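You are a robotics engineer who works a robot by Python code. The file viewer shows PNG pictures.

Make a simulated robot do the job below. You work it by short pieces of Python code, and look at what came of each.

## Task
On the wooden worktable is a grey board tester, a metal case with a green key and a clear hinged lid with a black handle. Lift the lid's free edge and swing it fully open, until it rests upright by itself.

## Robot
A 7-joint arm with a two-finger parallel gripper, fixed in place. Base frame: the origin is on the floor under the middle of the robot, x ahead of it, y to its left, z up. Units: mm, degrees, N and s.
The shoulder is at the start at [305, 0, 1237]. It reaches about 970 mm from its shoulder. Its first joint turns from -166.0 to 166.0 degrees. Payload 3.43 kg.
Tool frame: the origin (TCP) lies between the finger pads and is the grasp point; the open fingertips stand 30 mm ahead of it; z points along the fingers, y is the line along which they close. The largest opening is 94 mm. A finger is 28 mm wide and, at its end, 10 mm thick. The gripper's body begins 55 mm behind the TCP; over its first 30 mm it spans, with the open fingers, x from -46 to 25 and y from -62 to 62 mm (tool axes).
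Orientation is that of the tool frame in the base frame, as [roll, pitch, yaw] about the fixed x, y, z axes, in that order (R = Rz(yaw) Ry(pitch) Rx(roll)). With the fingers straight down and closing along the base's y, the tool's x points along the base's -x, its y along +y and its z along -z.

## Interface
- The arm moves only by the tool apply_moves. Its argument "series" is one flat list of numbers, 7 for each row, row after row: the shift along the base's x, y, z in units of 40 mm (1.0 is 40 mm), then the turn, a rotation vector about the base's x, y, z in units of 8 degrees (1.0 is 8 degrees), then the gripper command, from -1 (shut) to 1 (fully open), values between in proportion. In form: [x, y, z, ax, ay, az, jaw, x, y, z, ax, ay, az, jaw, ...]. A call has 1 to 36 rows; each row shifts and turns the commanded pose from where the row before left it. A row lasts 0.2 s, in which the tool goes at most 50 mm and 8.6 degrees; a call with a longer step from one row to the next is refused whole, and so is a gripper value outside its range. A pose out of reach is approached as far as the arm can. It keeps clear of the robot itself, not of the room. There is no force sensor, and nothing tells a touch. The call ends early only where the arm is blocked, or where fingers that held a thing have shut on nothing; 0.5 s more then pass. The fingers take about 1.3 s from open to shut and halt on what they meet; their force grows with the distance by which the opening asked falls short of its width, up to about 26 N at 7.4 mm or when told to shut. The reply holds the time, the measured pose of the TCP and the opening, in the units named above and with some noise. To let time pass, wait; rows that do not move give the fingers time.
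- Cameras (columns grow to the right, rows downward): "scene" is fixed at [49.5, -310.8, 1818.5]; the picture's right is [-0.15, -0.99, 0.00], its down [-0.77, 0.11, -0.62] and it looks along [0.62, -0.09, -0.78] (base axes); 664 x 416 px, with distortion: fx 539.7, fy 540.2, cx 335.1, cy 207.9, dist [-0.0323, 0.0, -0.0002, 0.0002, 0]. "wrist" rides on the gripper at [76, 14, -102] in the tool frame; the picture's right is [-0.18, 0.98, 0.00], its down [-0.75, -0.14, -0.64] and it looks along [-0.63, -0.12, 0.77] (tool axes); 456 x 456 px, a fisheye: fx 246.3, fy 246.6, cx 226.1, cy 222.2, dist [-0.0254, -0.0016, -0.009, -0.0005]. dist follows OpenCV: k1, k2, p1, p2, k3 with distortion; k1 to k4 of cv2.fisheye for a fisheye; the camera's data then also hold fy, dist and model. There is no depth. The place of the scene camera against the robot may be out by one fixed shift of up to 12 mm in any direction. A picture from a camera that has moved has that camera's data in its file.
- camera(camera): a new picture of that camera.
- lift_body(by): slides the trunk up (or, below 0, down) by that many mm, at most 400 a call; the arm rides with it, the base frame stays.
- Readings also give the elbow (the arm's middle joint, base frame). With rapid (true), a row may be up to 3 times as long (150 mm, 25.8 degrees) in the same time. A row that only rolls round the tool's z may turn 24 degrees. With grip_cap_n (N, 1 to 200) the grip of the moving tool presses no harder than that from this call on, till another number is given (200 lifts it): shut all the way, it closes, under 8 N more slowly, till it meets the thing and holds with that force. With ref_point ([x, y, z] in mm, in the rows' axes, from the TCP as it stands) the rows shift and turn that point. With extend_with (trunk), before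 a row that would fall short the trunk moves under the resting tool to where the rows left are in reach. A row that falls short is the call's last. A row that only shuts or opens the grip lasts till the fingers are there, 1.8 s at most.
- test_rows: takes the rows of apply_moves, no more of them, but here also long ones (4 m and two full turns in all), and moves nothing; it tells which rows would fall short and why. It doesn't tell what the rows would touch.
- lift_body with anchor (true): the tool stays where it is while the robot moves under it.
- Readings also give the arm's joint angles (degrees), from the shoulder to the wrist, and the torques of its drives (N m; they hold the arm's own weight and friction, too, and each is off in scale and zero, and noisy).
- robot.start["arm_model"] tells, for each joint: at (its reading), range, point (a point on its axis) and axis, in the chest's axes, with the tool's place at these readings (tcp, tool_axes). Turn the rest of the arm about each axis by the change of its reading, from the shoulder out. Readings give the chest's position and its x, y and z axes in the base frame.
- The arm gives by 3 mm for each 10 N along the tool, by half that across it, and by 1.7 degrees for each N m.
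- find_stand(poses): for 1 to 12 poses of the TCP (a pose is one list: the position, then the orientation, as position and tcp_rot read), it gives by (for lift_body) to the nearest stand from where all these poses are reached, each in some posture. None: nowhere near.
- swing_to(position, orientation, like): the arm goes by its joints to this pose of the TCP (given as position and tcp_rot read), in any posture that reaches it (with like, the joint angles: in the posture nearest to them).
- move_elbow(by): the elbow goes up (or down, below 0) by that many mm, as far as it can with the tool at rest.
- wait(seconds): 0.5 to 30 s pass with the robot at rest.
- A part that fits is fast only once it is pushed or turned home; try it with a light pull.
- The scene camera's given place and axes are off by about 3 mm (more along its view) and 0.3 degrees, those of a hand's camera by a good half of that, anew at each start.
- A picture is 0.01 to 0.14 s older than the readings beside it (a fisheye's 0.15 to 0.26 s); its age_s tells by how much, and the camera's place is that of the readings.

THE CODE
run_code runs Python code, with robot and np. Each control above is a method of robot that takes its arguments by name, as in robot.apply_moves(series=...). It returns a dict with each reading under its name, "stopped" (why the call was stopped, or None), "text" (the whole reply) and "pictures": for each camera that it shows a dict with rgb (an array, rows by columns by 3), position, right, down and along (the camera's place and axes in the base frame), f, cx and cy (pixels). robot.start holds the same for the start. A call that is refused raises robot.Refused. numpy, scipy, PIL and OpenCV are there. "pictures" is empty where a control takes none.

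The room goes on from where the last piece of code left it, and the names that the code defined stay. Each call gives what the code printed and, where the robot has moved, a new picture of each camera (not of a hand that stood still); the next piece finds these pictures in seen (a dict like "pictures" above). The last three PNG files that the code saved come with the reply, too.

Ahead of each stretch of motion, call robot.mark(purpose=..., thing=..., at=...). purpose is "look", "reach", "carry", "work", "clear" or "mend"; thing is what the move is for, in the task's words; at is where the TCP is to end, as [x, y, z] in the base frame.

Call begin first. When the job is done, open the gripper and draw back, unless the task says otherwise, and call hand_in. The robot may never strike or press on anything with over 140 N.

Request:
begin()

```text
The code runs in /workdir/runs/start0.
clock: 0.0
position: [677.2, -163.7, 1339.1]
tcp_rot: [180.0, -0.2, -180.0]
gripper_width: 93.9
joint angles: [76.1, 107.1, -55.2, 108.4, -60.2, 115.2, -135.5]
joint torques: [-1.24, 18.94, 8.52, -1.21, 0.24, -0.32, 0.07]
elbow: [427.0, -359.8, 1375.1]
trunk travel left (down, up): [-352.0, 138.0]
chest position: [306.6, -1.1, 1236.0]
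chest axes: [[1.0, 0.0002, -0.0014], [-0.0002, 1.0, 0.0006], [0.0014, -0.0006, 1.0]]
at 0 s; pictures: scene, wrist
```

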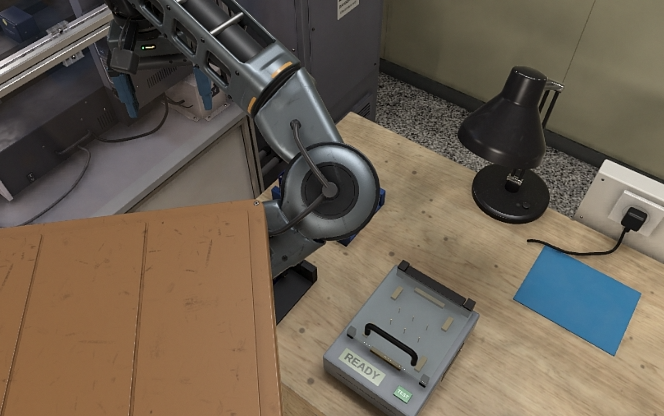

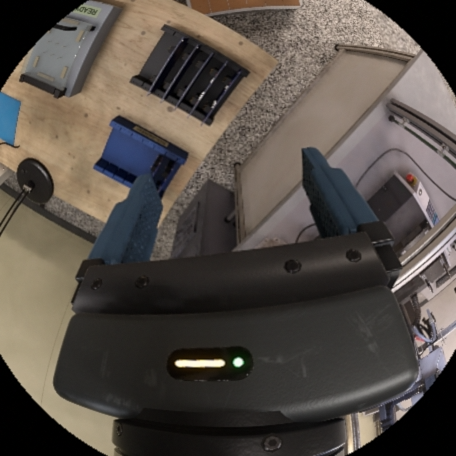

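```python
import cv2, json
from PIL import Image
print({k:v for k,v in robot.start.items() if k not in('pictures',)})
P=robot.start['pictures']
for k,v in P.items(): print(k,{a:b for a,b in v.items() if a!='rgb'})
s=P['scene']['rgb']; w=P['wrist']['rgb']
Image.fromarray(s[240:416,300:500]).resize((1200,1056),Image.BICUBIC).save('s.png')
Image.fromarray(w[0:130,0:160]).resize((1120,910),Image.BICUBIC).save('w.png')
Image.fromarray(s).resize((1328,832),Image.BICUBIC).save('sf.png')
```

```text
{'stopped': None, 'text': 'clock: 0.0\nposition: [677.2, -163.7, 1339.1]\ntcp_rot: [180.0, -0.2, -180.0]\ngripper_width: 93.9\njoint angles: [76.1, 107.1, -55.2, 108.4, -60.2, 115.2, -135.5]\njoint torques: [-1.24, 18.94, 8.52, -1.21, 0.24, -0.32, 0.07]\nelbow: [427.0, -359.8, 1375.1]\ntrunk travel left (down, up): [-352.0, 138.0]\nchest position: [306.6, -1.1, 1236.0]\nchest axes: [[1.0, 0.0002, -0.0014], [-0.0002, 1.0, 0.0006], [0.0014, -0.0006, 1.0]]', 'clock': 0.0, 'position': [677.2, -163.7, 1339.1], 'tcp_rot': [180.0, -0.2, -180.0], 'gripper_width': 93.9, 'joint angles': [76.1, 107.1, -55.2, 108.4, -60.2, 115.2, -135.5], 'joint torques': [-1.24, 18.94, 8.52, -1.21, 0.24, -0.32, 0.07], 'elbow': [427.0, -359.8, 1375.1], 'trunk travel left (down, up)': [-352.0, 138.0], 'chest position': [306.6, -1.1, 1236.0], 'chest axes': [[1.0, 0.0002, -0.0014], [-0.0002, 1.0, 0.0006], [0.0014, -0.0006, 1.0]], 'arm_model': {'at': [76.09, 107.06, -55.18, 108.38, -60.15, 115.17, -135.52], 'range': [[-164.0, 164.0], [-84.0, 124.0], [-147.0, 147.0], [2.0, 147.0], [-164.0, 164.0], [-115.0, 115.0], [-172.0, 172.0]], 'point': [[-1.8, 0.7, 101.3], [-1.7, 0.7, 1.3], [26.0, -111.4, 36.8], [120.2, -359.0, 141.1], [211.7, -316.4, 207.4], [368.4, -162.4, 310.9], [368.5, -162.4, 240.9]], 'axis': [[0.0014, -0.0006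, -1.0], [-0.9707, -0.2403, -0.0012], [0.2293, -0.9278, 0.2941], [-0.6131, 0.097, 0.784], [0.6451, 0.6343, 0.4261], [-0.7006, 0.7135, -0.0014], [0.0016, -0.0004, -1.0]], 'slides': [False, False, False, False, False, False, False], 'tcp': [368.7, -162.4, 105.9], 'tool_axes': [[-1.0, -0.0001, -0.0016], [-0.0001, 1.0, -0.0004], [0.0016, -0.0004, -1.0]]}}
scene {'position': array([  49.5, -310.8, 1818.5]), 'right': array([-0.1458, -0.9893,  0.    ]), 'down': array([-0.7738,  0.114 , -0.623 ]), 'along': array([ 0.6164, -0.0908, -0.7822]), 'f': 539.7, 'cx': 335.1, 'cy': 207.9, 'fy': 540.2, 'dist': array([-0.0323,  0.    , -0.0002,  0.0002,  0.    ]), 'model': 'radial', 'age_s': 0.016}
wrist {'position': array([ 601.3, -148.6, 1441.8]), 'right': array([ 1.845e-01,  9.829e-01, -1.000e-04]), 'down': array([ 0.7548, -0.1416,  0.6404]), 'along': array([ 0.6295, -0.1183, -0.768 ]), 'f': 246.3, 'cx': 226.1, 'cy': 222.2, 'fy': 246.6, 'dist': array([-0.0254, -0.0016, -0.009 , -0.0005]), 'model': 'fisheye', 'age_s': 0.196}
at 0 s; pictures: s.png, w.png, sf.png
```

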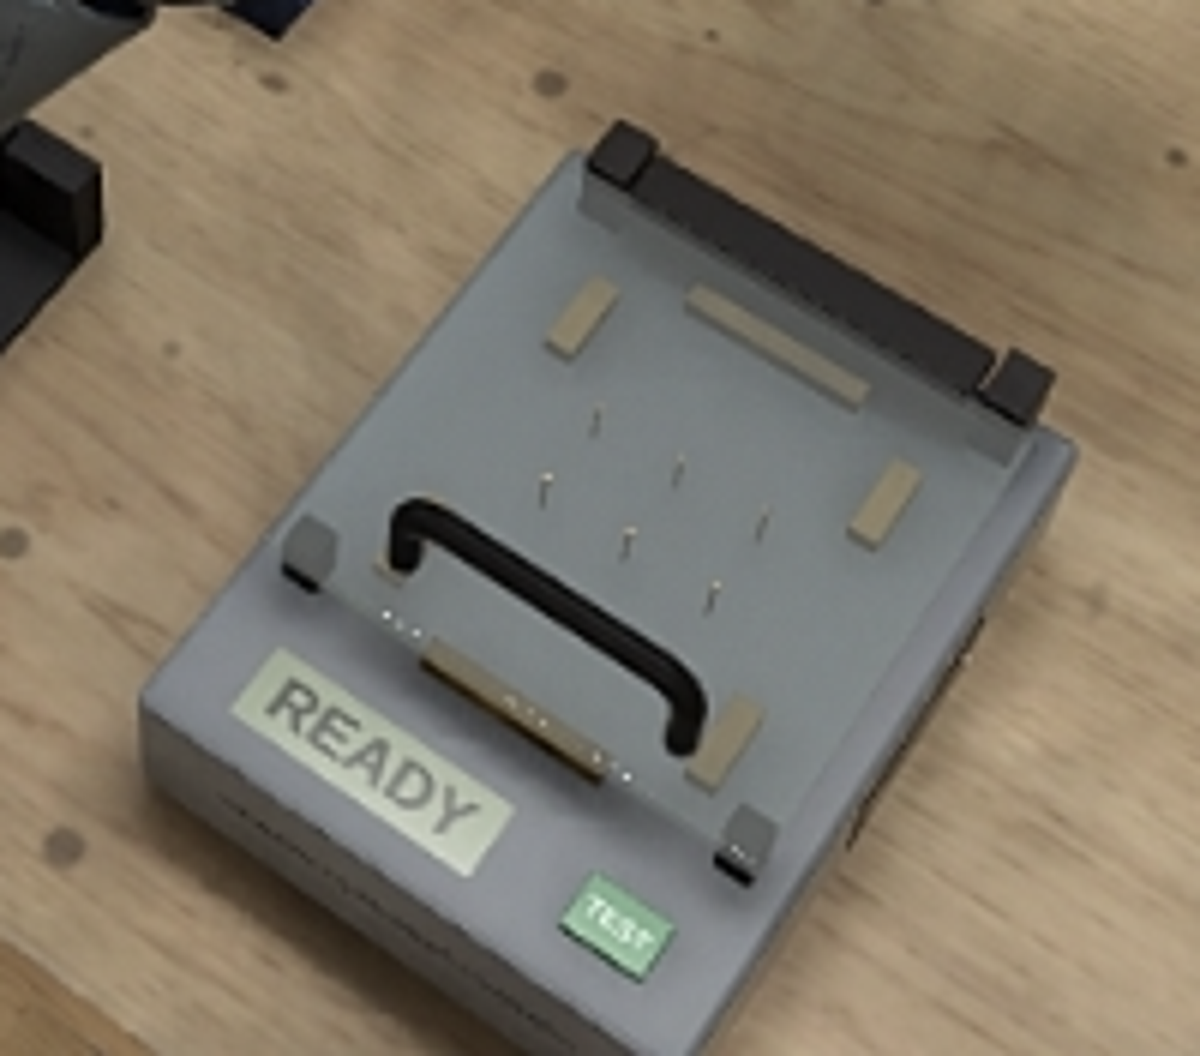

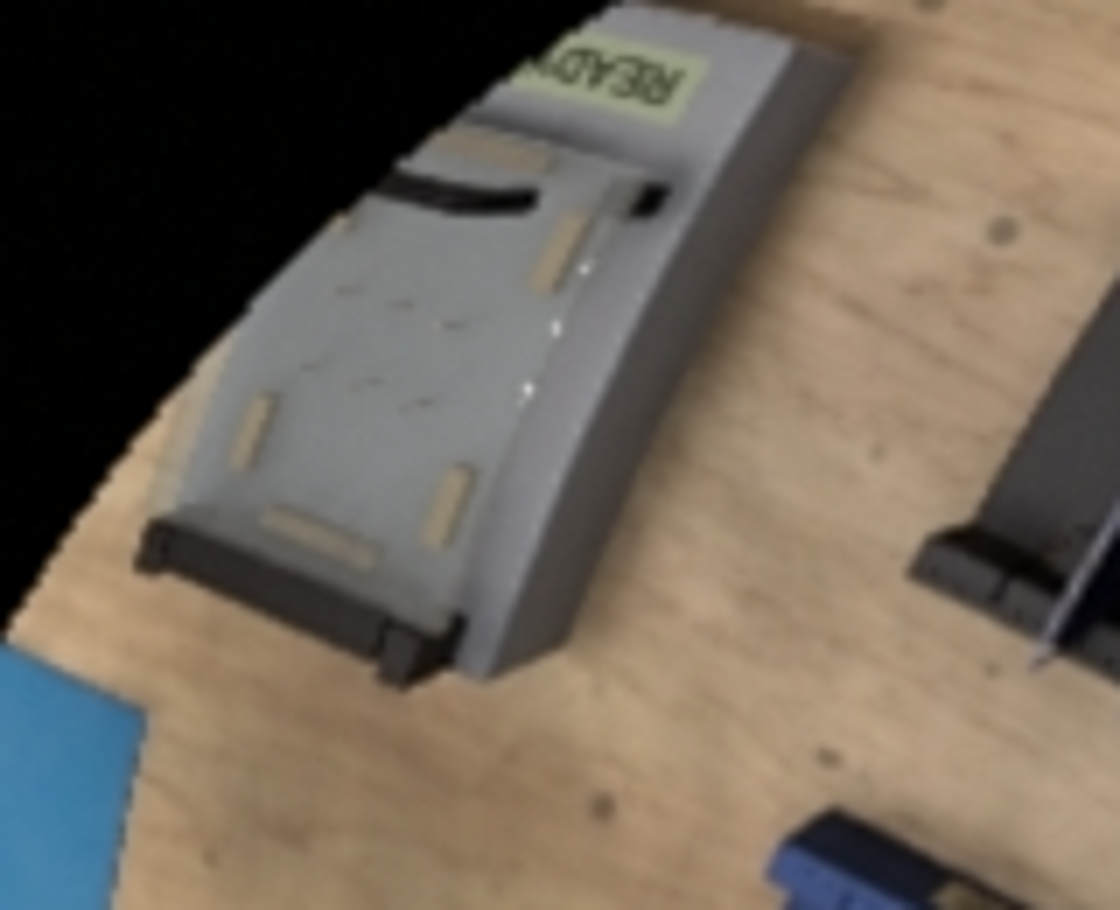

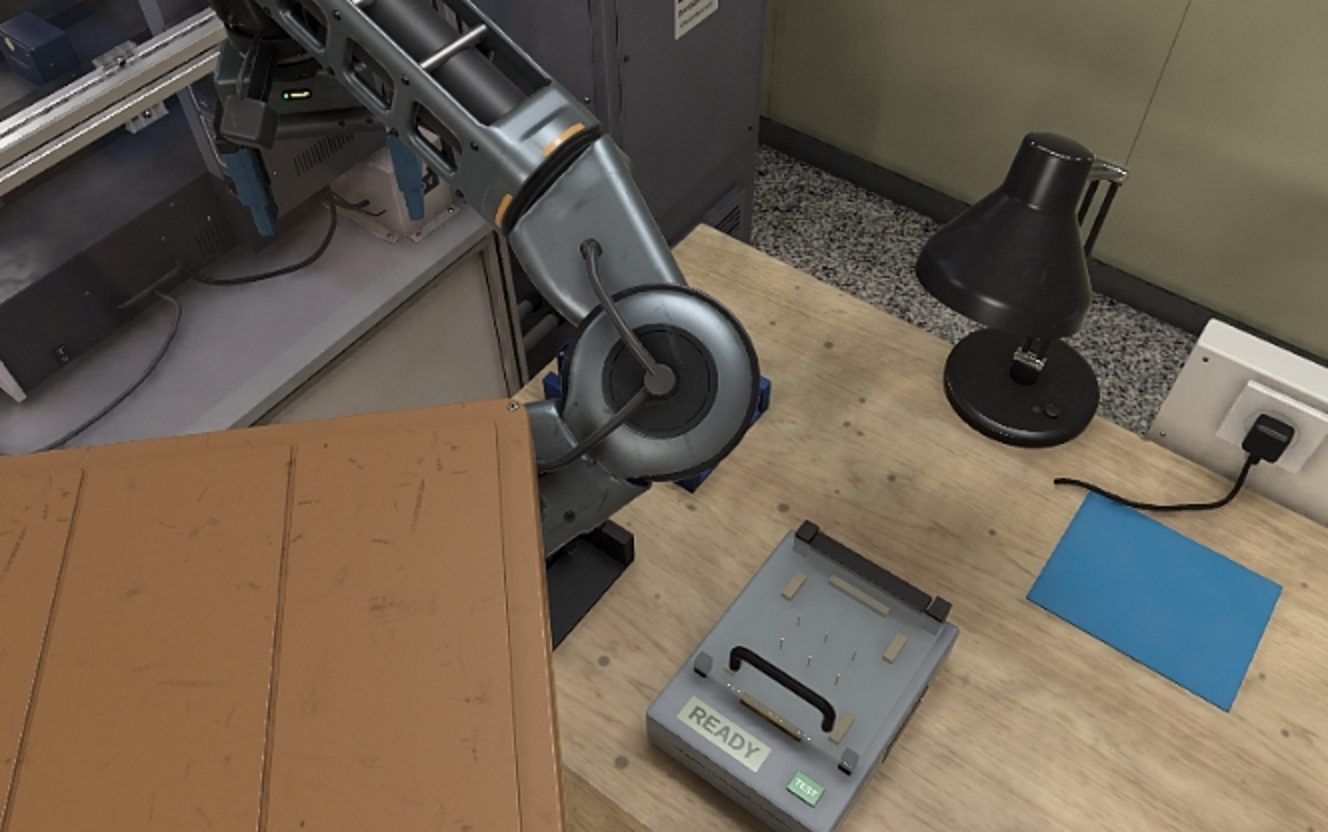

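```python
from scipy.spatial.transform import Rotation as Rot
np.set_printoptions(precision=2,suppress=True)
def K(c): return np.array([[c['f'],0,c['cx']],[0,c['fy'],c['cy']],[0,0,1.]])
def Rc(c): return np.array([c['right'],c['down'],c['along']]).T
def ray(c,uv):
    p=np.array([[uv]],float)
    if c['model']=='fisheye': n=cv2.fisheye.undistortPoints(p,K(c),np.array(c['dist'],float))[0,0]
    else: n=cv2.undistortPoints(p,K(c),np.array(c['dist'],float))[0,0]
    d=Rc(c)@np.array([n[0],n[1],1]); return np.array(c['position'],float),d/np.linalg.norm(d)
def proj(c,X):
    X=np.atleast_2d(np.array(X,float)); q=(X-c['position'])@Rc(c)
    if c['model']=='fisheye': return cv2.fisheye.projectPoints(q[None],np.zeros(3),np.zeros(3),K(c),np.array(c['dist'],float))[0][0]
    return cv2.projectPoints(q,np.zeros(3),np.zeros(3),K(c),np.array(c['dist'],float))[0][:,0]
def tri(rs):
    A=np.zeros((3,3));b=np.zeros(3)
    for o,d in rs: M=np.eye(3)-np.outer(d,d);A+=M;b+=M@o
    X=np.linalg.solve(A,b); return X,[round(float(np.linalg.norm(np.cross(X-o,d))),1) for o,d in rs]
def onz(c,uv,z):
    o,d=ray(c,uv); return o+d*(z-o[2])/d[2]
S0=P['scene'];W0=P['wrist']
sp=lambda u,v:(300+(u+.5)/6-.5,240+(v+.5)/6-.5)
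wp=lambda u,v:((u+.5)/7-.5,(v+.5)/7-.5)
for n,a,b in [('top FL',(143,700),(797,42)),('bot FL',(143,780),(858,58)),('top RL',(572,152),(487,682)),('lab FL',(232,712),(708,58)),('lab RL',(279,649),(678,124)),('foot L',(403,567),(532,198)),('hblock L',(622,150),(395,655)),('hblock R',(1020,382),(150,545)),('guide RL',(582,315),(447,505)),('guide RR',(886,500),(250,432)),('guide rear',(778,342),(320,535))]:
    print(n,*tri([ray(S0,sp(*a)),ray(W0,wp(*b))]))
```

```text
top FL [ 419.74 -343.24  947.08] [2.4, 2.4]
bot FL [ 417.89 -343.23  895.19] [1.1, 1.1]
top RL [ 582.45 -504.43  946.56] [0.2, 0.2]
lab FL [ 410.99 -368.37  952.12] [1.2, 1.2]
lab RL [ 429.02 -384.36  948.34] [1.6, 1.6]
foot L [ 436.08 -421.17  977.09] [0.5, 0.5]
hblock L [ 559.45 -511.66  981.01] [0.7, 0.7]
hblock R [ 463.39 -607.32  981.94] [1.7, 1.7]
guide RL [ 518.17 -492.12  956.81] [0.9, 0.9]
guide RR [ 444.36 -566.3   958.32] [0.8, 0.8]
guide rear [ 500.35 -548.4   956.27] [1.3, 1.3]
at 0 s; pictures: none, as the robot has not moved
```

```python
for n,a,z in [('footL',(403,567),977),('footR',(682,745),977),('top RR',(1076,445),948),('top RL',(572,152),948),('top FL',(143,700),948),('hbL',(622,150),983),('hbR',(1020,382),983),('postL',(312,540),970),('postR',(748,833),970),('key',(618,925),953)]:
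    print(n,onz(S0,sp(*a),z))
for z in (990,1000,1010,1020):
    print(z,onz(S0,sp(440,523),z),onz(S0,sp(660,660),z))
for uv in [(510,193),(500,140),(527,75)]:
    print([onz(S0,uv,z) for z in (910,1100,1200)])
print(tri([ray(S0,(510,193)),ray(W0,(35,181))]))
```

```text
footL [ 436.44 -421.64  977.  ]
footR [ 374.   -486.97  977.  ]
top RR [ 458.65 -631.12  948.  ]
top RL [ 581.74 -504.28  948.  ]
top FL [ 420.52 -345.41  948.  ]
hbL [ 558.81 -511.73  983.  ]
hbR [ 464.16 -608.35  983.  ]
postL [ 451.62 -398.46  970.  ]
postR [ 349.96 -500.25  970.  ]
key [ 336.4  -463.19  953.  ]
990 [ 441.99 -432.53  990.  ] [ 393.36 -483.95  990.  ]
1000 [ 437.25 -431.06 1000.  ] [ 389.21 -481.86 1000.  ]
1010 [ 432.52 -429.59 1010.  ] [ 385.06 -479.77 1010.  ]
1020 [ 427.78 -428.12 1020.  ] [ 380.91 -477.68 1020.  ]
[array([ 750.67, -804.37,  910.  ]), array([ 604.03, -701.15, 1100.  ]), array([ 526.85, -646.82, 1200.  ])]
[array([ 913.63, -838.16,  910.  ]), array([ 732.91, -727.87, 1100.  ]), array([ 637.8 , -669.83, 1200.  ])]
[array([1142.69, -994.74,  910.  ]), array([ 914.06, -851.7 , 1100.  ]), array([ 793.73, -776.42, 1200.  ])]
(array([ 767.81, -816.44,  887.7 ]), [0.1, 0.1])
at 0 s; pictures: none, as the robot has not moved
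```

```python
hd=np.radians(-44.6)
b=np.array([np.cos(hd),np.sin(hd),0]); up=np.array([0,0,1.]); ax=np.cross(up,b)  # opening = +rotation about ax
H=np.array([405.2,-454.3,1013.]); G=H+150*b; G[2]=974
def Rtool(t):
    R0=np.array([-ax,-b,-up]).T
    return Rot.from_rotvec(ax*np.radians(t))*Rot.from_matrix(R0)
print(ax,np.linalg.det(Rtool(0).as_matrix()))
def Hpos(th): return G+Rot.from_rotvec(ax*np.radians(th)).apply(H-G)
def row(p0,R0,p1,R1,j): return list((p1-p0)/40)+list(np.degrees((R1*R0.inv()).as_rotvec())/8)+[j]
def rows(poses,p0,R0):
    out=[]
    for p,R,j in poses: out+=row(p0,R0,p,R,j);p0,R0=p,R
    return [float(x) for x in out]
p0=np.array(robot.start['position']);R0=Rot.from_euler('xyz',robot.start['tcp_rot'],degrees=True)
for t0,t1 in [(-60,45),(-45,60),(-45,30),(-30,30),(-15,30),(0,30)]:
    ps=[(H-100*Rtool(t0).apply([0,0,1]),Rtool(t0),0),(H,Rtool(t0),0)]
    for th in np.arange(15,106,15): ps.append((Hpos(th),Rtool(t0+(t1-t0)*th/105),0))
    r=robot.test_rows(series=rows(ps,p0,R0)); print(t0,t1,r['text'])
```

```text
[ 0.7   0.71 -0.  ] 1.0
-60 45 would fall short: row 1, 2, 3, 4, 5, 6, 7, 8, 9 (row 1: joint 4, 6 at its end (1 is at the shoulder); short by 265.0 mm and 40.0 degrees; no clear posture reaches the last pose from here; with extend_with the robot looks for a place from which the rows are in reach)
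-45 60 would fall short: row 1, 2, 3, 4, 5, 6, 7, 8, 9 (row 1: joint 6, 7 at its end (1 is at the shoulder); short by 237.0 mm and 31.0 degrees; no clear posture reaches the last pose from here; with extend_with the robot looks for a place from which the rows are in reach)
-45 30 would fall short: row 1, 2, 3, 4, 5, 6, 7, 8, 9 (row 1: joint 6, 7 at its end (1 is at the shoulder); short by 237.0 mm and 31.0 degrees; another posture of the arm reaches the last pose; with extend_with the robot looks for a place from which the rows are in reach)
-30 30 would fall short: row 1, 2, 3, 4, 5, 6, 7, 8, 9 (row 1: joint 6, 7 at its end (1 is at the shoulder); short by 242.0 mm and 28.0 degrees; another posture of the arm reaches the last pose; with extend_with the robot looks for a place from which the rows are in reach)
-15 30 would fall short: row 1, 2, 3, 4, 5, 6, 7, 8, 9 (row 1: joint 6, 7 at its end (1 is at the shoulder); short by 249.0 mm and 26.0 degrees; another posture of the arm reaches the last pose; with extend_with the robot looks for a place from which the rows are in reach)
0 30 would fall short: row 1, 2, 3, 4, 5, 6, 7, 8, 9 (row 1: joint 6, 7 at its end (1 is at the shoulder); short by 259.0 mm and 26.0 degrees; another posture of the arm reaches the last pose; with extend_with the robot looks for a place from which the rows are in reach)
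at 0 s; pictures: scene, wrist
```

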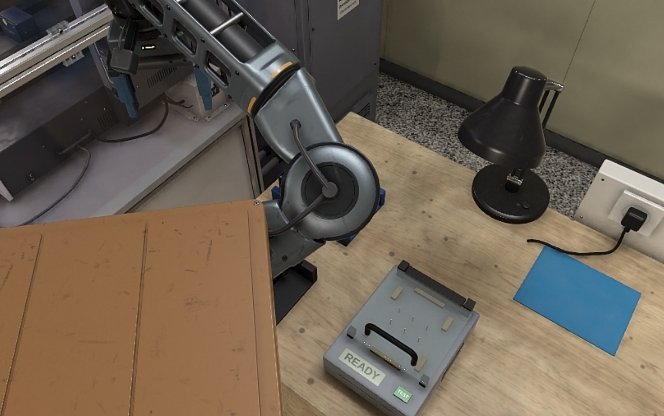

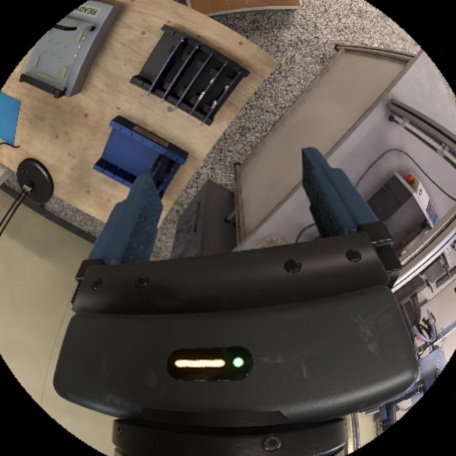

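```python
from scipy.optimize import least_squares, minimize
M=robot.start['arm_model']; q0=np.array(M['at']); lim=np.array(M['range']); C0=np.array(robot.start['chest position'])
PT=np.array(M['point']);AXS=np.array(M['axis']);AXS/=np.linalg.norm(AXS,axis=1)[:,None]
TA=Rot.from_matrix(np.array(M['tool_axes']).T).as_matrix()
def fk(q,dz=0,full=False):
    R=np.eye(3);t=C0+[0,0,dz];pts=[]
    for i in range(7):
        pts.append(R@PT[i]+t)
        Ri=cv2.Rodrigues(AXS[i]*np.radians(q[i]-q0[i]))[0]
        t=t+R@(PT[i]-Ri@PT[i]);R=R@Ri
    p=R@np.array(M['tcp'])+t
    return (p,R@TA,np.array(pts)) if full else (p,R@TA)
mid=lim.mean(1);half=(lim[:,1]-lim[:,0])/2
def ik(p,R,qi,dz=0,w=0.01):
    Rm=R.as_matrix()
    def f(q):
        pp,RR=fk(q,dz)
        return np.r_[pp-p,200*cv2.Rodrigues(RR@Rm.T)[0].ravel(),w*(q-qi),1.0*((q-mid)/half)**6]
    r=least_squares(f,np.clip(qi,lim[:,0]+.1,lim[:,1]-.1),bounds=(lim[:,0],lim[:,1]),max_nfev=80)
    return r.x,np.linalg.norm(r.fun[:6])
def Rtool(t,flip=True):
    R0=np.array([ax,b,-up]).T if flip else np.array([-ax,-b,-up]).T
    return Rot.from_rotvec(ax*np.radians(t))*Rot.from_matrix(R0)
for flip in (True,False):
  for dz in (0,130):
    for t0,t1 in [(-45,30),(-20,20),(0,15)]:
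        ps=[(H-100*Rtool(t0,flip).apply([0,0,1]),Rtool(t0,flip)),(H,Rtool(t0,flip))]
        for th in np.arange(35,106,35): ps.append((Hpos(th),Rtool(t0+(t1-t0)*th/105,flip)))
        q=q0.copy();print(flip,dz,t0,t1)
        for p,R in ps:
            q,e=ik(p,R,q,dz);print('   ',q.round(0),round(e,1),fk(q,dz,True)[2][3].round(0))
```

```text
True 0 -45 30
    [ 149.   39.  -57.  145. -118.  102.  -82.] 0.0 [  91. -168.  937.]
    [ 144.   31.  -64.  136. -134.   96.  -90.] 0.0 [ 147. -157.  899.]
    [ 130.   75.  -71.  120. -104.   96.  -62.] 0.0 [  80. -324. 1146.]
    [111.  99. -87.  87. -79.  98. -68.] 0.0 [ 202. -386. 1305.]
    [  69.  100. -143.   18.  -44.  115. -105.] 0.6 [ 471. -367. 1280.]
True 0 -20 20
    [143.  80. -73. 131. -97.  92. -60.] 0.0 [  11. -272. 1178.]
    [ 139.   65.  -79.  127. -114.   95.  -65.] 0.0 [  51. -269. 1072.]
    [127.  90. -81. 112. -90.  93. -60.] 0.0 [  92. -345. 1242.]
    [110. 102. -91.  85. -76.  97. -70.] 0.0 [ 209. -384. 1321.]
    [  84.  103. -112.   44.  -65.  105.  -89.] 0.0 [ 383. -390. 1315.]
True 0 0 15
    [131.  98. -84. 116. -80.  92. -60.] 0.0 [  71. -324. 1300.]
    [131.  85. -89. 117. -94.  93. -60.] 0.0 [  69. -328. 1203.]
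    [122.  99. -89. 105. -79.  93. -63.] 0.0 [ 124. -357. 1300.]
    [108. 105. -95.  83. -72.  97. -71.] 0.0 [ 222. -384. 1336.]
    [  88.  103. -107.   51.  -68.  101.  -85.] 0.0 [ 354. -394. 1320.]
True 130 -45 30
    [ 119.    3.  -20.  140. -142.  108. -121.] 0.0 [288. -59. 967.]
    [ 113.    1.  -23.  127. -149.   93. -124.] 0.0 [301. -49. 966.]
    [ 130.   49.  -71.  119. -128.  103.  -76.] 0.0 [ 132. -261. 1111.]
    [111.  83. -87.  88. -95.  98. -68.] 0.0 [ 200. -388. 1319.]
    [  70.   85. -101.   12.  -88.  112. -104.] 1.8 [ 480. -363. 1325.]
True 130 -20 20
    [ 147.   68.  -89.  131. -115.   87.  -65.] 0.0 [  13. -236. 1215.]
    [ 143.   69. -103.  122. -123.   73.  -63.] 0.0 [  29. -254. 1215.]
    [ 128.   82.  -95.  112. -102.   83.  -61.] 0.0 [  90. -339. 1310.]
    [110.  91. -97.  87. -86.  90. -68.] 0.0 [ 206. -393. 1372.]
    [  84.   91. -108.   44.  -75.   99.  -88.] 0.0 [ 381. -398. 1363.]
True 130 0 15
    [131.  87. -95. 117. -95.  87. -60.] 0.0 [  69. -328. 1340.]
    [ 131.   80. -105.  113. -105.   80.  -61.] 0.0 [  77. -325. 1288.]
    [ 122.   89. -100.  105.  -91.   85.  -62.] 0.0 [ 127. -363. 1355.]
    [ 107.   94. -101.   84.  -81.   89.  -70.] 0.0 [ 221. -396. 1388.]
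    [  89.   92. -106.   52.  -77.   94.  -84.] 0.0 [ 352. -402. 1369.]
False 0 -45 30
    [ 155.  124. -114.  146. -164.   21. -172.] 17.7 [   8. -175. 1449.]
    [ 137.  119. -125.  136. -164.   25. -172.] 5.6 [  60. -272. 1411.]
    [ 131.  124. -121.  132. -148.   24. -172.] 91.3 [ 104. -283. 1446.]
    [ 116.  124. -120.  123. -128.   35. -172.] 183.2 [ 181. -324. 1446.]
    [  95.  123. -147.   73. -164.  -67. -114.] 205.2 [ 295. -355. 1432.]
False 0 -20 20
    [ 145.  124. -115.  143. -153.   27. -172.] 98.1 [  42. -225. 1448.]
    [ 126.  124. -133.  133. -152.   22. -172.] 55.8 [ 122. -299. 1440.]
    [ 126.  124. -122.  133. -140.   32. -172.] 130.9 [ 126. -298. 1445.]
    [ 116.  124. -120.  123. -126.   37. -172.] 188.1 [ 185. -326. 1446.]
    [  96.  124. -147.   77. -164.  -57. -123.] 183.1 [ 288. -353. 1436.]
False 0 0 15
    [ 130.  124. -113.  142. -128.   49. -172.] 155.9 [ 112. -286. 1450.]
    [ 117.  124. -138.  133. -141.   29. -172.] 112.8 [ 168. -324. 1438.]
    [ 121.  124. -121.  134. -128.   43. -172.] 163.8 [ 155. -313. 1446.]
    [ 115.  124. -119.  124. -122.   41. -172.] 197.6 [ 192. -328. 1447.]
    [  96.  124. -147.   78. -164.  -53. -127.] 171.3 [ 286. -353. 1436.]
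False 130 -45 30
    [ 138.  117. -132.  140. -164.   28. -172.] 38.1 [  47. -269. 1526.]
    [ 126.  107. -137.  127. -164.   30. -172.] 37.9 [  93. -334. 1455.]
    [ 109.  124. -146.  122. -146.   14. -172.] 30.5 [ 209. -340. 1566.]
    [ 100.  124. -147.  114. -134.   14. -172.] 129.1 [ 265. -351. 1565.]
    [  91.  121. -147.  108. -121.   22. -172.] 224.5 [ 317. -361. 1550.]
False 130 -20 20
    [ 125.  124. -139.  134. -154.   22. -172.] 37.2 [ 127. -303. 1568.]
    [ 113.  116. -147.  124. -153.   22. -172.] 16.5 [ 175. -355. 1514.]
    [ 107.  124. -147.  123. -141.   17. -172.] 70.6 [ 223. -344. 1565.]
    [ 100.  124. -147.  114. -134.   15. -172.] 134.4 [ 266. -351. 1565.]
    [  93.  121. -147.  107. -126.   19. -172.] 192.4 [ 309. -362. 1549.]
False 130 0 15
    [ 111.  124. -146.  128. -142.   21. -172.] 97.1 [ 200. -337. 1566.]
    [ 109.  117. -147.  127. -141.   28. -172.] 77.9 [ 204. -361. 1521.]
    [ 105.  124. -147.  124. -136.   21. -172.] 107.1 [ 235. -346. 1565.]
    [  99.  124. -147.  115. -132.   16. -172.] 145.1 [ 269. -351. 1565.]
    [  93.  121. -147.  106. -128.   17. -172.] 176.2 [ 305. -362. 1549.]
at 0 s; pictures: none, as the robot has not moved
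```

```python
Image.fromarray(w[80:300,0:140]).resize((700,1100),Image.BICUBIC).save('w.png')
Image.fromarray(s[50:240,440:590]).resize((900,1140),Image.BICUBIC).save('s.png')
for z in (1100,1150,1200,1250,1300):
    c=onz(S0,(501,140),z);l=onz(S0,(458,133),z);r_=onz(S0,(545,148),z)
    print(z,c,np.linalg.norm(l-r_),proj(W0,[c,l]),(c-G)@b,(c-G)@ax)
for z in (1100,1150,1200,1250,1300):
    e=onz(S0,(556,87),z); B=np.array([768,-816,915]); print(z,e,proj(W0,[B+(e-B)*k for k in (0,.3,.6,1)]).round(0).tolist())
```

```text
1100 [ 732.64 -729.76 1100.  ] 163.27581922836094 [[  5.55 207.08]
 [ 25.32 211.27]] 276.5643784051953 33.775005042868074
1150 [ 685.1  -700.61 1150.  ] 151.91354927509997 [[ -9.65 201.85]
 [  8.32 205.72]] 222.24350115613487 21.154607799058876
1200 [ 637.56 -671.45 1200.  ] 140.5512793218389 [[-26.65 195.54]
 [-11.35 198.86]] 167.9226239070744 8.534210555249514
1250 [ 590.02 -642.3  1250.  ] 129.189009368578 [[-44.71 188.02]
 [-33.18 190.44]] 113.60174665801404 -4.0861866885597635
1300 [ 542.48 -613.14 1300.  ] 117.82673941531687 [[-61.57 179.42]
 [-54.92 180.51]] 59.28086940895357 -16.70658393236912
1100 [ 867.44 -897.58 1100.  ] [[31.0, 186.0], [22.0, 205.0], [15.0, 224.0], [6.0, 250.0]]
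1150 [ 810.52 -856.74 1150.  ] [[31.0, 186.0], [19.0, 202.0], [8.0, 221.0], [-7.0, 247.0]]
1200 [ 753.6  -815.91 1200.  ] [[31.0, 186.0], [16.0, 200.0], [0.0, 217.0], [-21.0, 244.0]]
1250 [ 696.68 -775.08 1250.  ] [[31.0, 186.0], [12.0, 198.0], [-8.0, 213.0], [-37.0, 239.0]]
1300 [ 639.76 -734.24 1300.  ] [[31.0, 186.0], [9.0, 195.0], [-17.0, 208.0], [-54.0, 233.0]]
at 0 s; pictures: w.png, s.png
```

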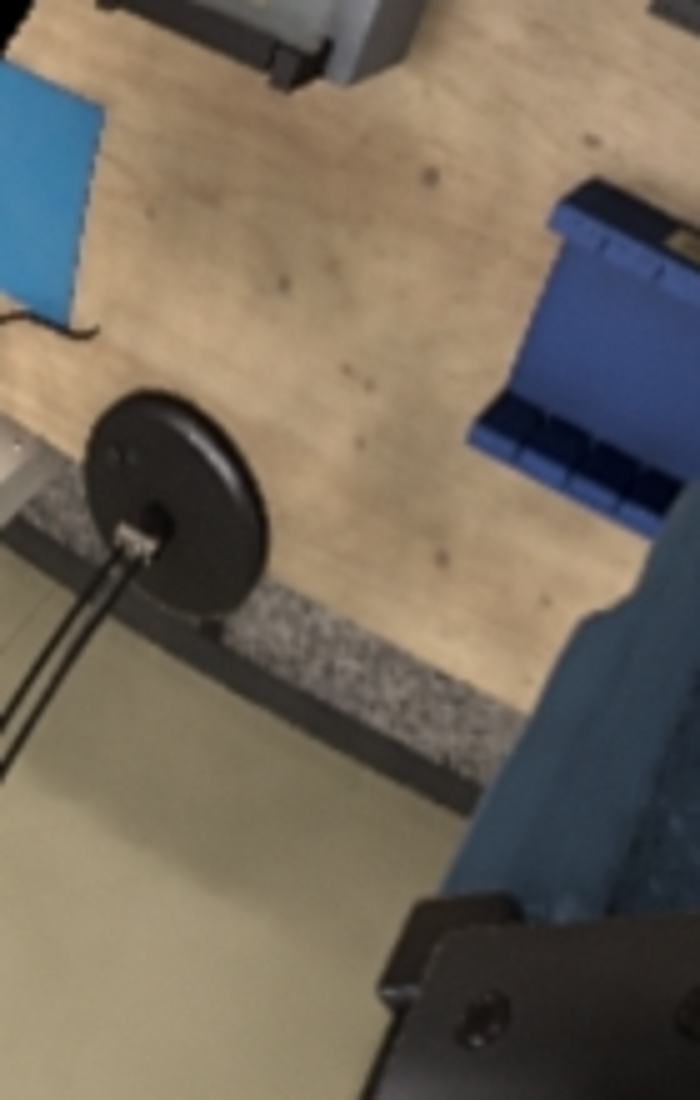

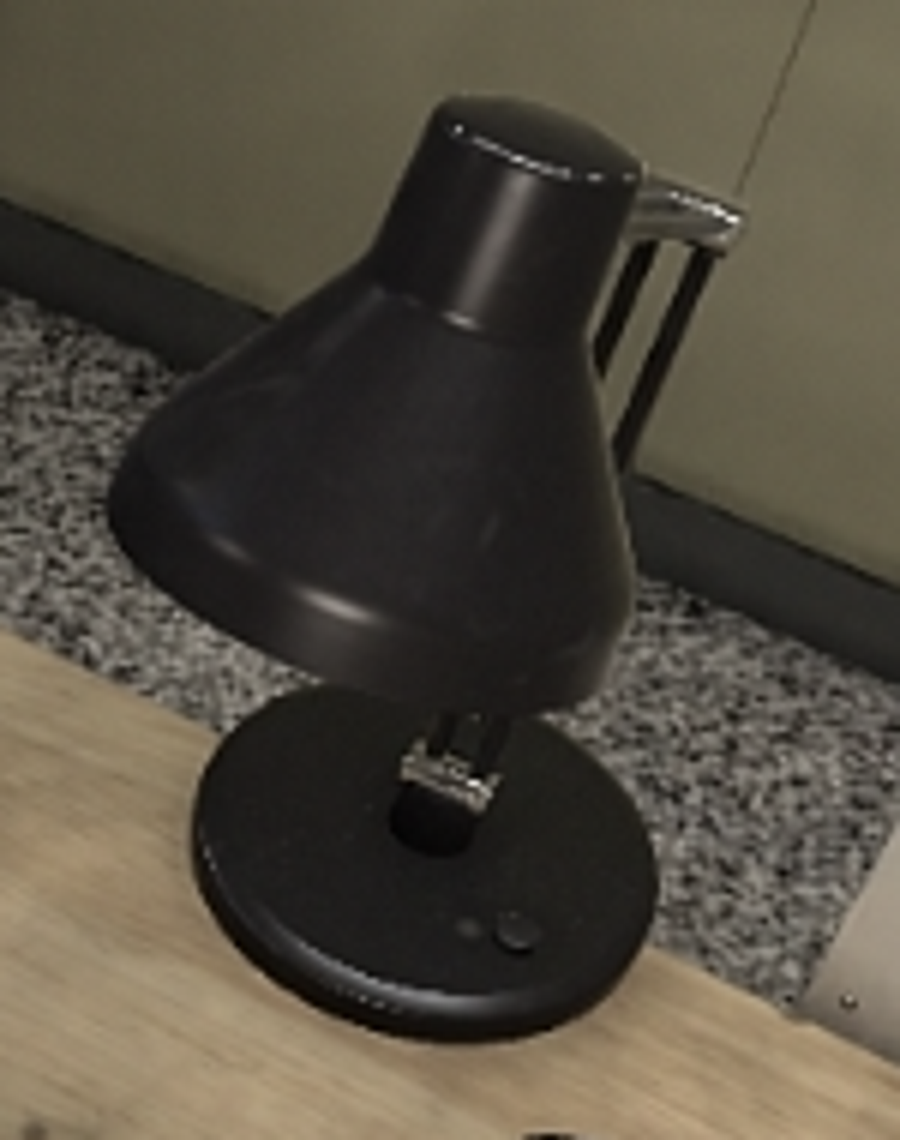

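```python
from scipy.spatial.transform import Slerp
camT=R0.inv().apply(W0['position']-p0); camR=R0.inv().as_matrix()@Rc(W0)
def wcam(p,R):
    c=dict(W0);c['position']=p+R.apply(camT);m=R.as_matrix()@camR;c['right'],c['down'],c['along']=m.T;return c
t0=-30
Rg=Rtool(t0);pre=H-110*Rg.apply([0,0,1])
sl=Slerp([0,1],Rot.concatenate([R0,Rg]))
q=q0.copy()
for f in np.arange(0,1.01,.1):
    p=p0+(pre-p0)*f;c=wcam(p,sl(f));q,e=ik(p,sl(f),q)
    print(round(f,1),p.round(0),proj(c,[onz(S0,(501,140),1190),onz(S0,(501,140),1250),G,H]).round(0).tolist(),q.round(0),round(e,1))
print(robot.test_rows(series=rows([(p0+(pre-p0)*f,sl(f),0) for f in np.linspace(0,1,21)[1:]],p0,R0))['text'])
```

```text
0.0 [ 677. -164. 1339.] [[-23.0, 197.0], [-45.0, 188.0], [39.0, 84.0], [52.0, 26.0]] [  81.  114.  -61.  108.  -56.  107. -141.] 0.0
0.1 [ 646. -189. 1316.] [[6.0, 254.0], [-20.0, 254.0], [39.0, 127.0], [34.0, 67.0]] [  89.  112.  -60.  115.  -58.  102. -131.] 0.0
0.2 [ 615. -214. 1293.] [[51.0, 299.0], [24.0, 308.0], [54.0, 165.0], [31.0, 108.0]] [  98.  108.  -59.  121.  -60.   98. -121.] 0.0
0.3 [ 584. -239. 1270.] [[107.0, 328.0], [82.0, 346.0], [80.0, 196.0], [41.0, 146.0]] [ 106.  105.  -58.  127.  -63.   95. -112.] 0.0
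0.4 [ 553. -264. 1247.] [[169.0, 342.0], [148.0, 367.0], [113.0, 217.0], [61.0, 178.0]] [ 114.  102.  -59.  131.  -67.   91. -104.] 0.0
0.5 [ 522. -290. 1224.] [[233.0, 341.0], [218.0, 371.0], [152.0, 227.0], [90.0, 199.0]] [122.  98. -61. 135. -71.  88. -96.] 0.0
0.6 [ 491. -315. 1201.] [[296.0, 326.0], [288.0, 360.0], [193.0, 225.0], [123.0, 210.0]] [129.  94. -63. 137. -76.  86. -89.] 0.0
0.7 [ 459. -340. 1178.] [[356.0, 295.0], [355.0, 333.0], [232.0, 211.0], [157.0, 210.0]] [135.  90. -65. 139. -82.  86. -82.] 0.0
0.8 [ 428. -365. 1154.] [[409.0, 251.0], [417.0, 290.0], [267.0, 185.0], [188.0, 198.0]] [141.  84. -67. 140. -89.  87. -75.] 0.0
0.9 [ 397. -390. 1131.] [[451.0, 193.0], [469.0, 232.0], [293.0, 147.0], [213.0, 173.0]] [145.  78. -69. 139. -96.  88. -68.] 0.0
1.0 [ 366. -416. 1108.] [[476.0, 122.0], [502.0, 161.0], [307.0, 99.0], [225.0, 137.0]] [ 149.   72.  -70.  138. -103.   90.  -63.] 0.0
would fall short: row 7, 12, 13, 14, 15, 16, 17, 18, 19, 20 (row 7: the arm would meet the robot's body; short by 12.0 mm and 3.0 degrees; another posture of the arm reaches the last pose; with extend_with the robot looks for a place from which the rows are in reach)
at 0 s; pictures: scene, wrist
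```

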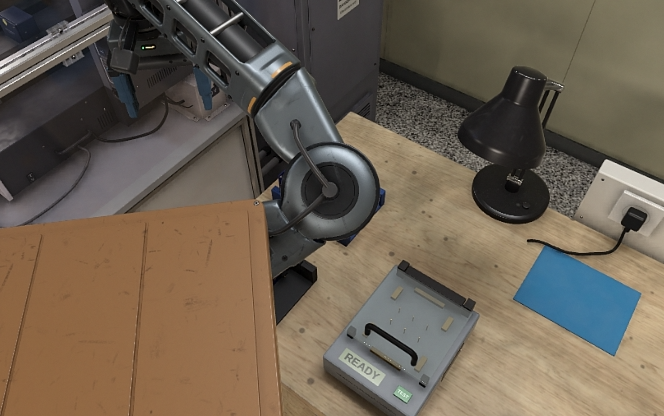

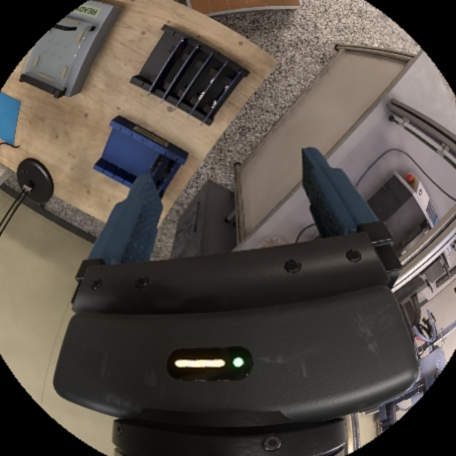

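```python
def approach(t0,ctrl,d=100,n=20):
    Rg=Rtool(t0);pre=H-d*Rg.apply([0,0,1]);sl=Slerp([0,1],Rot.concatenate([R0,Rg]))
    m=(p0+pre)/2+np.array(ctrl)
    return [((1-f)**2*p0+2*f*(1-f)*m+f*f*pre,sl(f),0) for f in np.linspace(0,1,n+1)[1:]]
for t0 in (-30,-20,-10,0):
  for ctrl in ([0,0,0],[60,-60,0],[60,-30,-80],[0,0,-100]):
    ps=approach(t0,ctrl)+[(H,Rtool(t0),0)]+[(Hpos(th),Rtool(t0+(10-t0)*th/105),0) for th in np.arange(15,106,15)]
    print(t0,ctrl,robot.test_rows(series=rows(ps,p0,R0))['text'][:230])
def pose(p,R): return [float(x) for x in list(p)+list(R.as_euler('xyz',degrees=True))]
for t0 in (-60,-45,-30,-15,0):
    print(t0,robot.find_stand(poses=[pose(H-80*Rtool(t0).apply([0,0,1]),Rtool(t0)),pose(H,Rtool(t0)),pose(Hpos(50),Rtool(t0/2)),pose(Hpos(105),Rtool(0))])['text'])
```

```text
-30 [0, 0, 0] would fall short: row 8, 12, 13, 14, 15, 16, 17, 18, 19, 20, 21, 22, 23 (row 8: the arm would meet the robot's body; short by 23.0 mm and 6.0 degrees; another posture of the arm reaches the last pose; with extend_with the robot lo
-30 [60, -60, 0] would fall short: row 13, 16, 17, 18, 19, 20, 21, 22, 23 (row 13: the arm would meet the robot's body; short by 9.0 mm and 3.0 degrees; another posture of the arm reaches the last pose; with extend_with the robot looks for a place
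-30 [60, -30, -80] would fall short: row 13, 15, 16, 17, 18, 19, 20, 21, 22, 23 (row 13: the arm would meet the robot's body; short by 20.0 mm and 6.0 degrees; another posture of the arm reaches the last pose; with extend_with the robot looks for a 
-30 [0, 0, -100] would fall short: row 12, 14, 15, 16, 17, 18, 19, 20, 21, 22, 23 (row 12: the arm would meet the robot's body; short by 20.0 mm and 6.0 degrees; another posture of the arm reaches the last pose; with extend_with the robot looks fo
-20 [0, 0, 0] would fall short: row 14, 15, 16, 17, 18, 19, 20, 21, 22, 23 (row 14: the arm would meet the robot's body; short by 21.0 mm and 6.0 degrees; another posture of the arm reaches the last pose; with extend_with the robot looks for a 
-20 [60, -60, 0] would fall short: row 14, 17, 18, 19, 20, 21, 22, 23 (row 14: the arm would meet the robot's body; short by 9.0 mm and 3.0 degrees; another posture of the arm reaches the last pose; with extend_with the robot looks for a place fro
-20 [60, -30, -80] would fall short: row 14, 16, 17, 18, 19, 20, 21, 22, 23 (row 14: the arm would meet the robot's body; short by 23.0 mm and 7.0 degrees; another posture of the arm reaches the last pose; with extend_with the robot looks for a plac
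-20 [0, 0, -100] would fall short: row 13, 15, 16, 17, 18, 19, 20, 21, 22, 23 (row 13: the arm would meet the robot's body; short by 20.0 mm and 6.0 degrees; another posture of the arm reaches the last pose; with extend_with the robot looks for a 
-10 [0, 0, 0] would fall short: row 14, 17, 18, 19, 20, 21, 22, 23 (row 14: the arm would meet the robot's body; short by 12.0 mm and 3.0 degrees; another posture of the arm reaches the last pose; with extend_with the robot looks for a place fr
-10 [60, -60, 0] would fall short: row 15, 18, 19, 20, 21, 22 (row 15: the arm would meet the robot's body; short by 10.0 mm and 3.0 degrees; another posture of the arm reaches the last pose; with extend_with the robot looks for a place from which
-10 [60, -30, -80] would fall short: row 15, 18, 19, 20, 21, 22, 23 (row 15: the arm would meet the robot's body; short by 10.0 mm and 3.0 degrees; another posture of the arm reaches the last pose; with extend_with the robot looks for a place from w
-10 [0, 0, -100] would fall short: row 14, 16, 17, 18, 19, 20, 21, 22, 23 (row 14: the arm would meet the robot's body; short by 19.0 mm and 6.0 degrees; another posture of the arm reaches the last pose; with extend_with the robot looks for a plac
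0 [0, 0, 0] would fall short: row 16, 18, 19, 20, 21, 22 (row 16: the arm would meet the robot's body; short by 22.0 mm and 7.0 degrees; another posture of the arm reaches the last pose; with extend_with the robot looks for a place from which
0 [60, -60, 0] would fall short: row 17, 19, 20, 21, 22 (row 17: the arm would meet the robot's body; short by 12.0 mm and 3.0 degrees; another posture of the arm reaches the last pose; with extend_with the robot looks for a place from which the
0 [60, -30, -80] would fall short: row 17, 19, 20, 21, 22 (row 17: the arm would meet the robot's body; short by 12.0 mm and 3.0 degrees; another posture of the arm reaches the last pose; with extend_with the robot looks for a place from which the
0 [0, 0, -100] would fall short: row 16, 18, 19, 20, 21, 22 (row 16: the arm would meet the robot's body; short by 16.0 mm and 5.0 degrees; another posture of the arm reaches the last pose; with extend_with the robot looks for a place from which
-60 by: 0.0
-45 by: 0.0
-30 by: 0.0
-15 by: 0.0
0 by: 0.0
at 0 s; pictures: scene, wrist
```

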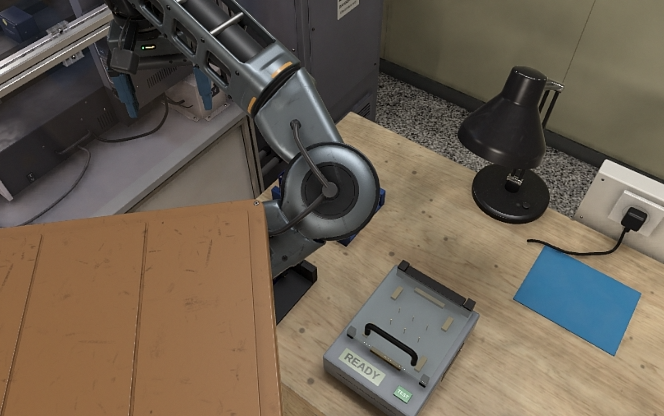

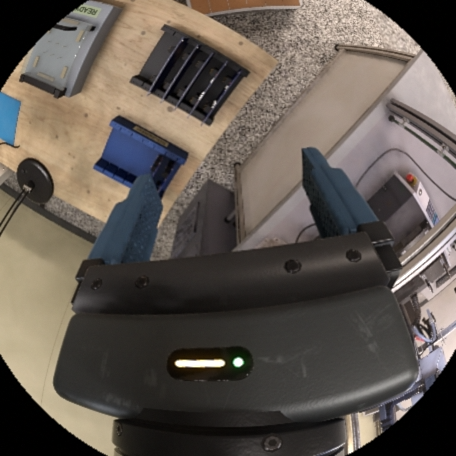

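```python
Image.fromarray(w[0:230,80:330]).resize((1250,1150),Image.BICUBIC).save('w.png')
for z in (0,100,200,300): print(z,onz(W0,(299,8),z),onz(W0,(210,14),z))
print('table corner',onz(W0,(277,63),888),onz(W0,(180,0),888),onz(W0,(165,215),888))
for uv in [(165,26),(249,71),(209,125),(131,80)]: print('rack',onz(W0,uv,930))
for uv in [(118,117),(187,153),(95,167)]: print('blue',onz(W0,uv,920))
for z in (1450,1500,1550,1600): print(z,onz(S0,(263,200),z))
rng=np.random.default_rng(0)
for flip in (True,False):
  for t0 in (-45,-15):
    print(flip,t0);sol=[]
    for k in range(30):
        q,e=ik(H,Rtool(t0,flip),rng.uniform(lim[:,0],lim[:,1]),w=0.0005)
        if e<.5 and not any(np.abs(q-x).max()<25 for x in sol): sol.append(q);print('  ',q.round(0),fk(q,0,True)[2][3].round(0))
```

```text
0 [350.24 306.57   0.  ] [ 340.57 -187.71    0.  ]
100 [367.66 275.   100.  ] [ 358.66 -184.99  100.  ]
200 [385.07 243.43 200.  ] [ 376.74 -182.28  200.  ]
300 [402.48 211.86 300.  ] [ 394.82 -179.57  300.  ]
table corner [638.83 -44.62 888.  ] [ 447.69 -217.28  888.  ] [ 995.4  -404.37  888.  ]
rack [ 511.16 -252.68  930.  ]
rack [ 646.75 -111.11  930.  ]
rack [ 749.46 -213.56  930.  ]
rack [ 605.45 -351.14  930.  ]
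blue [ 678.65 -412.8   920.  ]
blue [ 808.42 -279.31  920.  ]
blue [ 783.08 -529.11  920.  ]
1450 [ 358.   -291.84 1450.  ]
1500 [ 316.14 -294.41 1500.  ]
1550 [ 274.28 -296.98 1550.  ]
1600 [ 232.42 -299.56 1600.  ]
True -45
   [ 143.   29.  -62.  136. -134.   97.  -92.] [ 158. -156.  894.]
   [ -26.  -53.   96.  136. -128.   76.  -74.] [  33. -178.  995.]
   [ 129.   21.  -43.  136.   41. -104.   80.] [ 219. -152.  872.]
   [ 150.   93. -106.  136. -133.   41.  -40.] [ -25. -234. 1246.]
   [-27. -51.  97. 136.  52. -78. 105.] [  41. -176.  985.]
   [ 151.   89. -104.  136.   49.  -45.  135.] [ -29. -228. 1219.]
   [-152.  -78.  -82.  136.  -34. -113.  -19.] [ 634. -217. 1146.]
   [ 35. 105. 114. 136. 132.  92. 137.] [ 606. -257. 1324.]
   [ 34. 102. 112. 136. -47. -95. -41.] [ 614. -253. 1305.]
True -15
   [-155.  -75.  -96.  125.  -65. -106.   -9.] [ 643. -199. 1135.]
   [ 25.  93.  96. 125. -75. -87. -16.] [ 654. -205. 1256.]
   [139.  82. -89. 125.  76. -82. 121.] [  31. -293. 1183.]
   [138.  94. -97. 125. -99.  69. -57.] [  32. -298. 1261.]
   [ 26. 102. 103. 125. 102.  77. 161.] [ 642. -210. 1314.]
   [-43. -68. 100. 125.  70. -97. 116.] [  55. -284. 1093.]
   [-156.  -78.  -94.  125.  113.  103.  169.] [ 647. -199. 1154.]
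False -45
   [ 35. 104. 113. 136. -48. -93. 138.] [ 608. -255. 1318.]
   [-26. -52.  96. 136.  52. -77. -74.] [  35. -178.  993.]
   [ 143.   29.  -62.  136. -134.   97.   88.] [ 157. -156.  894.]
   [ 34. 103. 113. 136. 133.  94. -42.] [ 611. -254. 1313.]
   [140.  27. -58. 136.  45. -99. -93.] [ 171. -155.  888.]
   [ -26.  -52.   96.  136. -128.   77.  106.] [  35. -177.  993.]
   [-152.  -79.  -81.  136.  145.  112.  -21.] [ 636. -219. 1155.]
   [ 148.  100. -111.  136.   41.  -35.  -31.] [ -13. -245. 1293.]
   [ 152.   85. -102.  136. -130.   48.  131.] [ -31. -222. 1192.]
False -15
   [ -43.  -68.  100.  125. -110.   97.  116.] [  55. -284. 1093.]
   [ 26. 102. 102. 125. -78. -77. 161.] [ 643. -210. 1314.]
   [-43. -68. 100. 125.  70. -97. -64.] [  55. -284. 1093.]
   [139.  81. -89. 125.  76. -83. -59.] [  32. -293. 1177.]
   [ 25.  95.  97. 125. 105.  86. -17.] [ 653. -205. 1265.]
   [-156.  -77.  -94.  125.  -67. -103.  169.] [ 647. -199. 1153.]
   [ 139.   82.  -89.  125. -104.   82.  121.] [  31. -293. 1183.]
at 0 s; pictures: w.png
```

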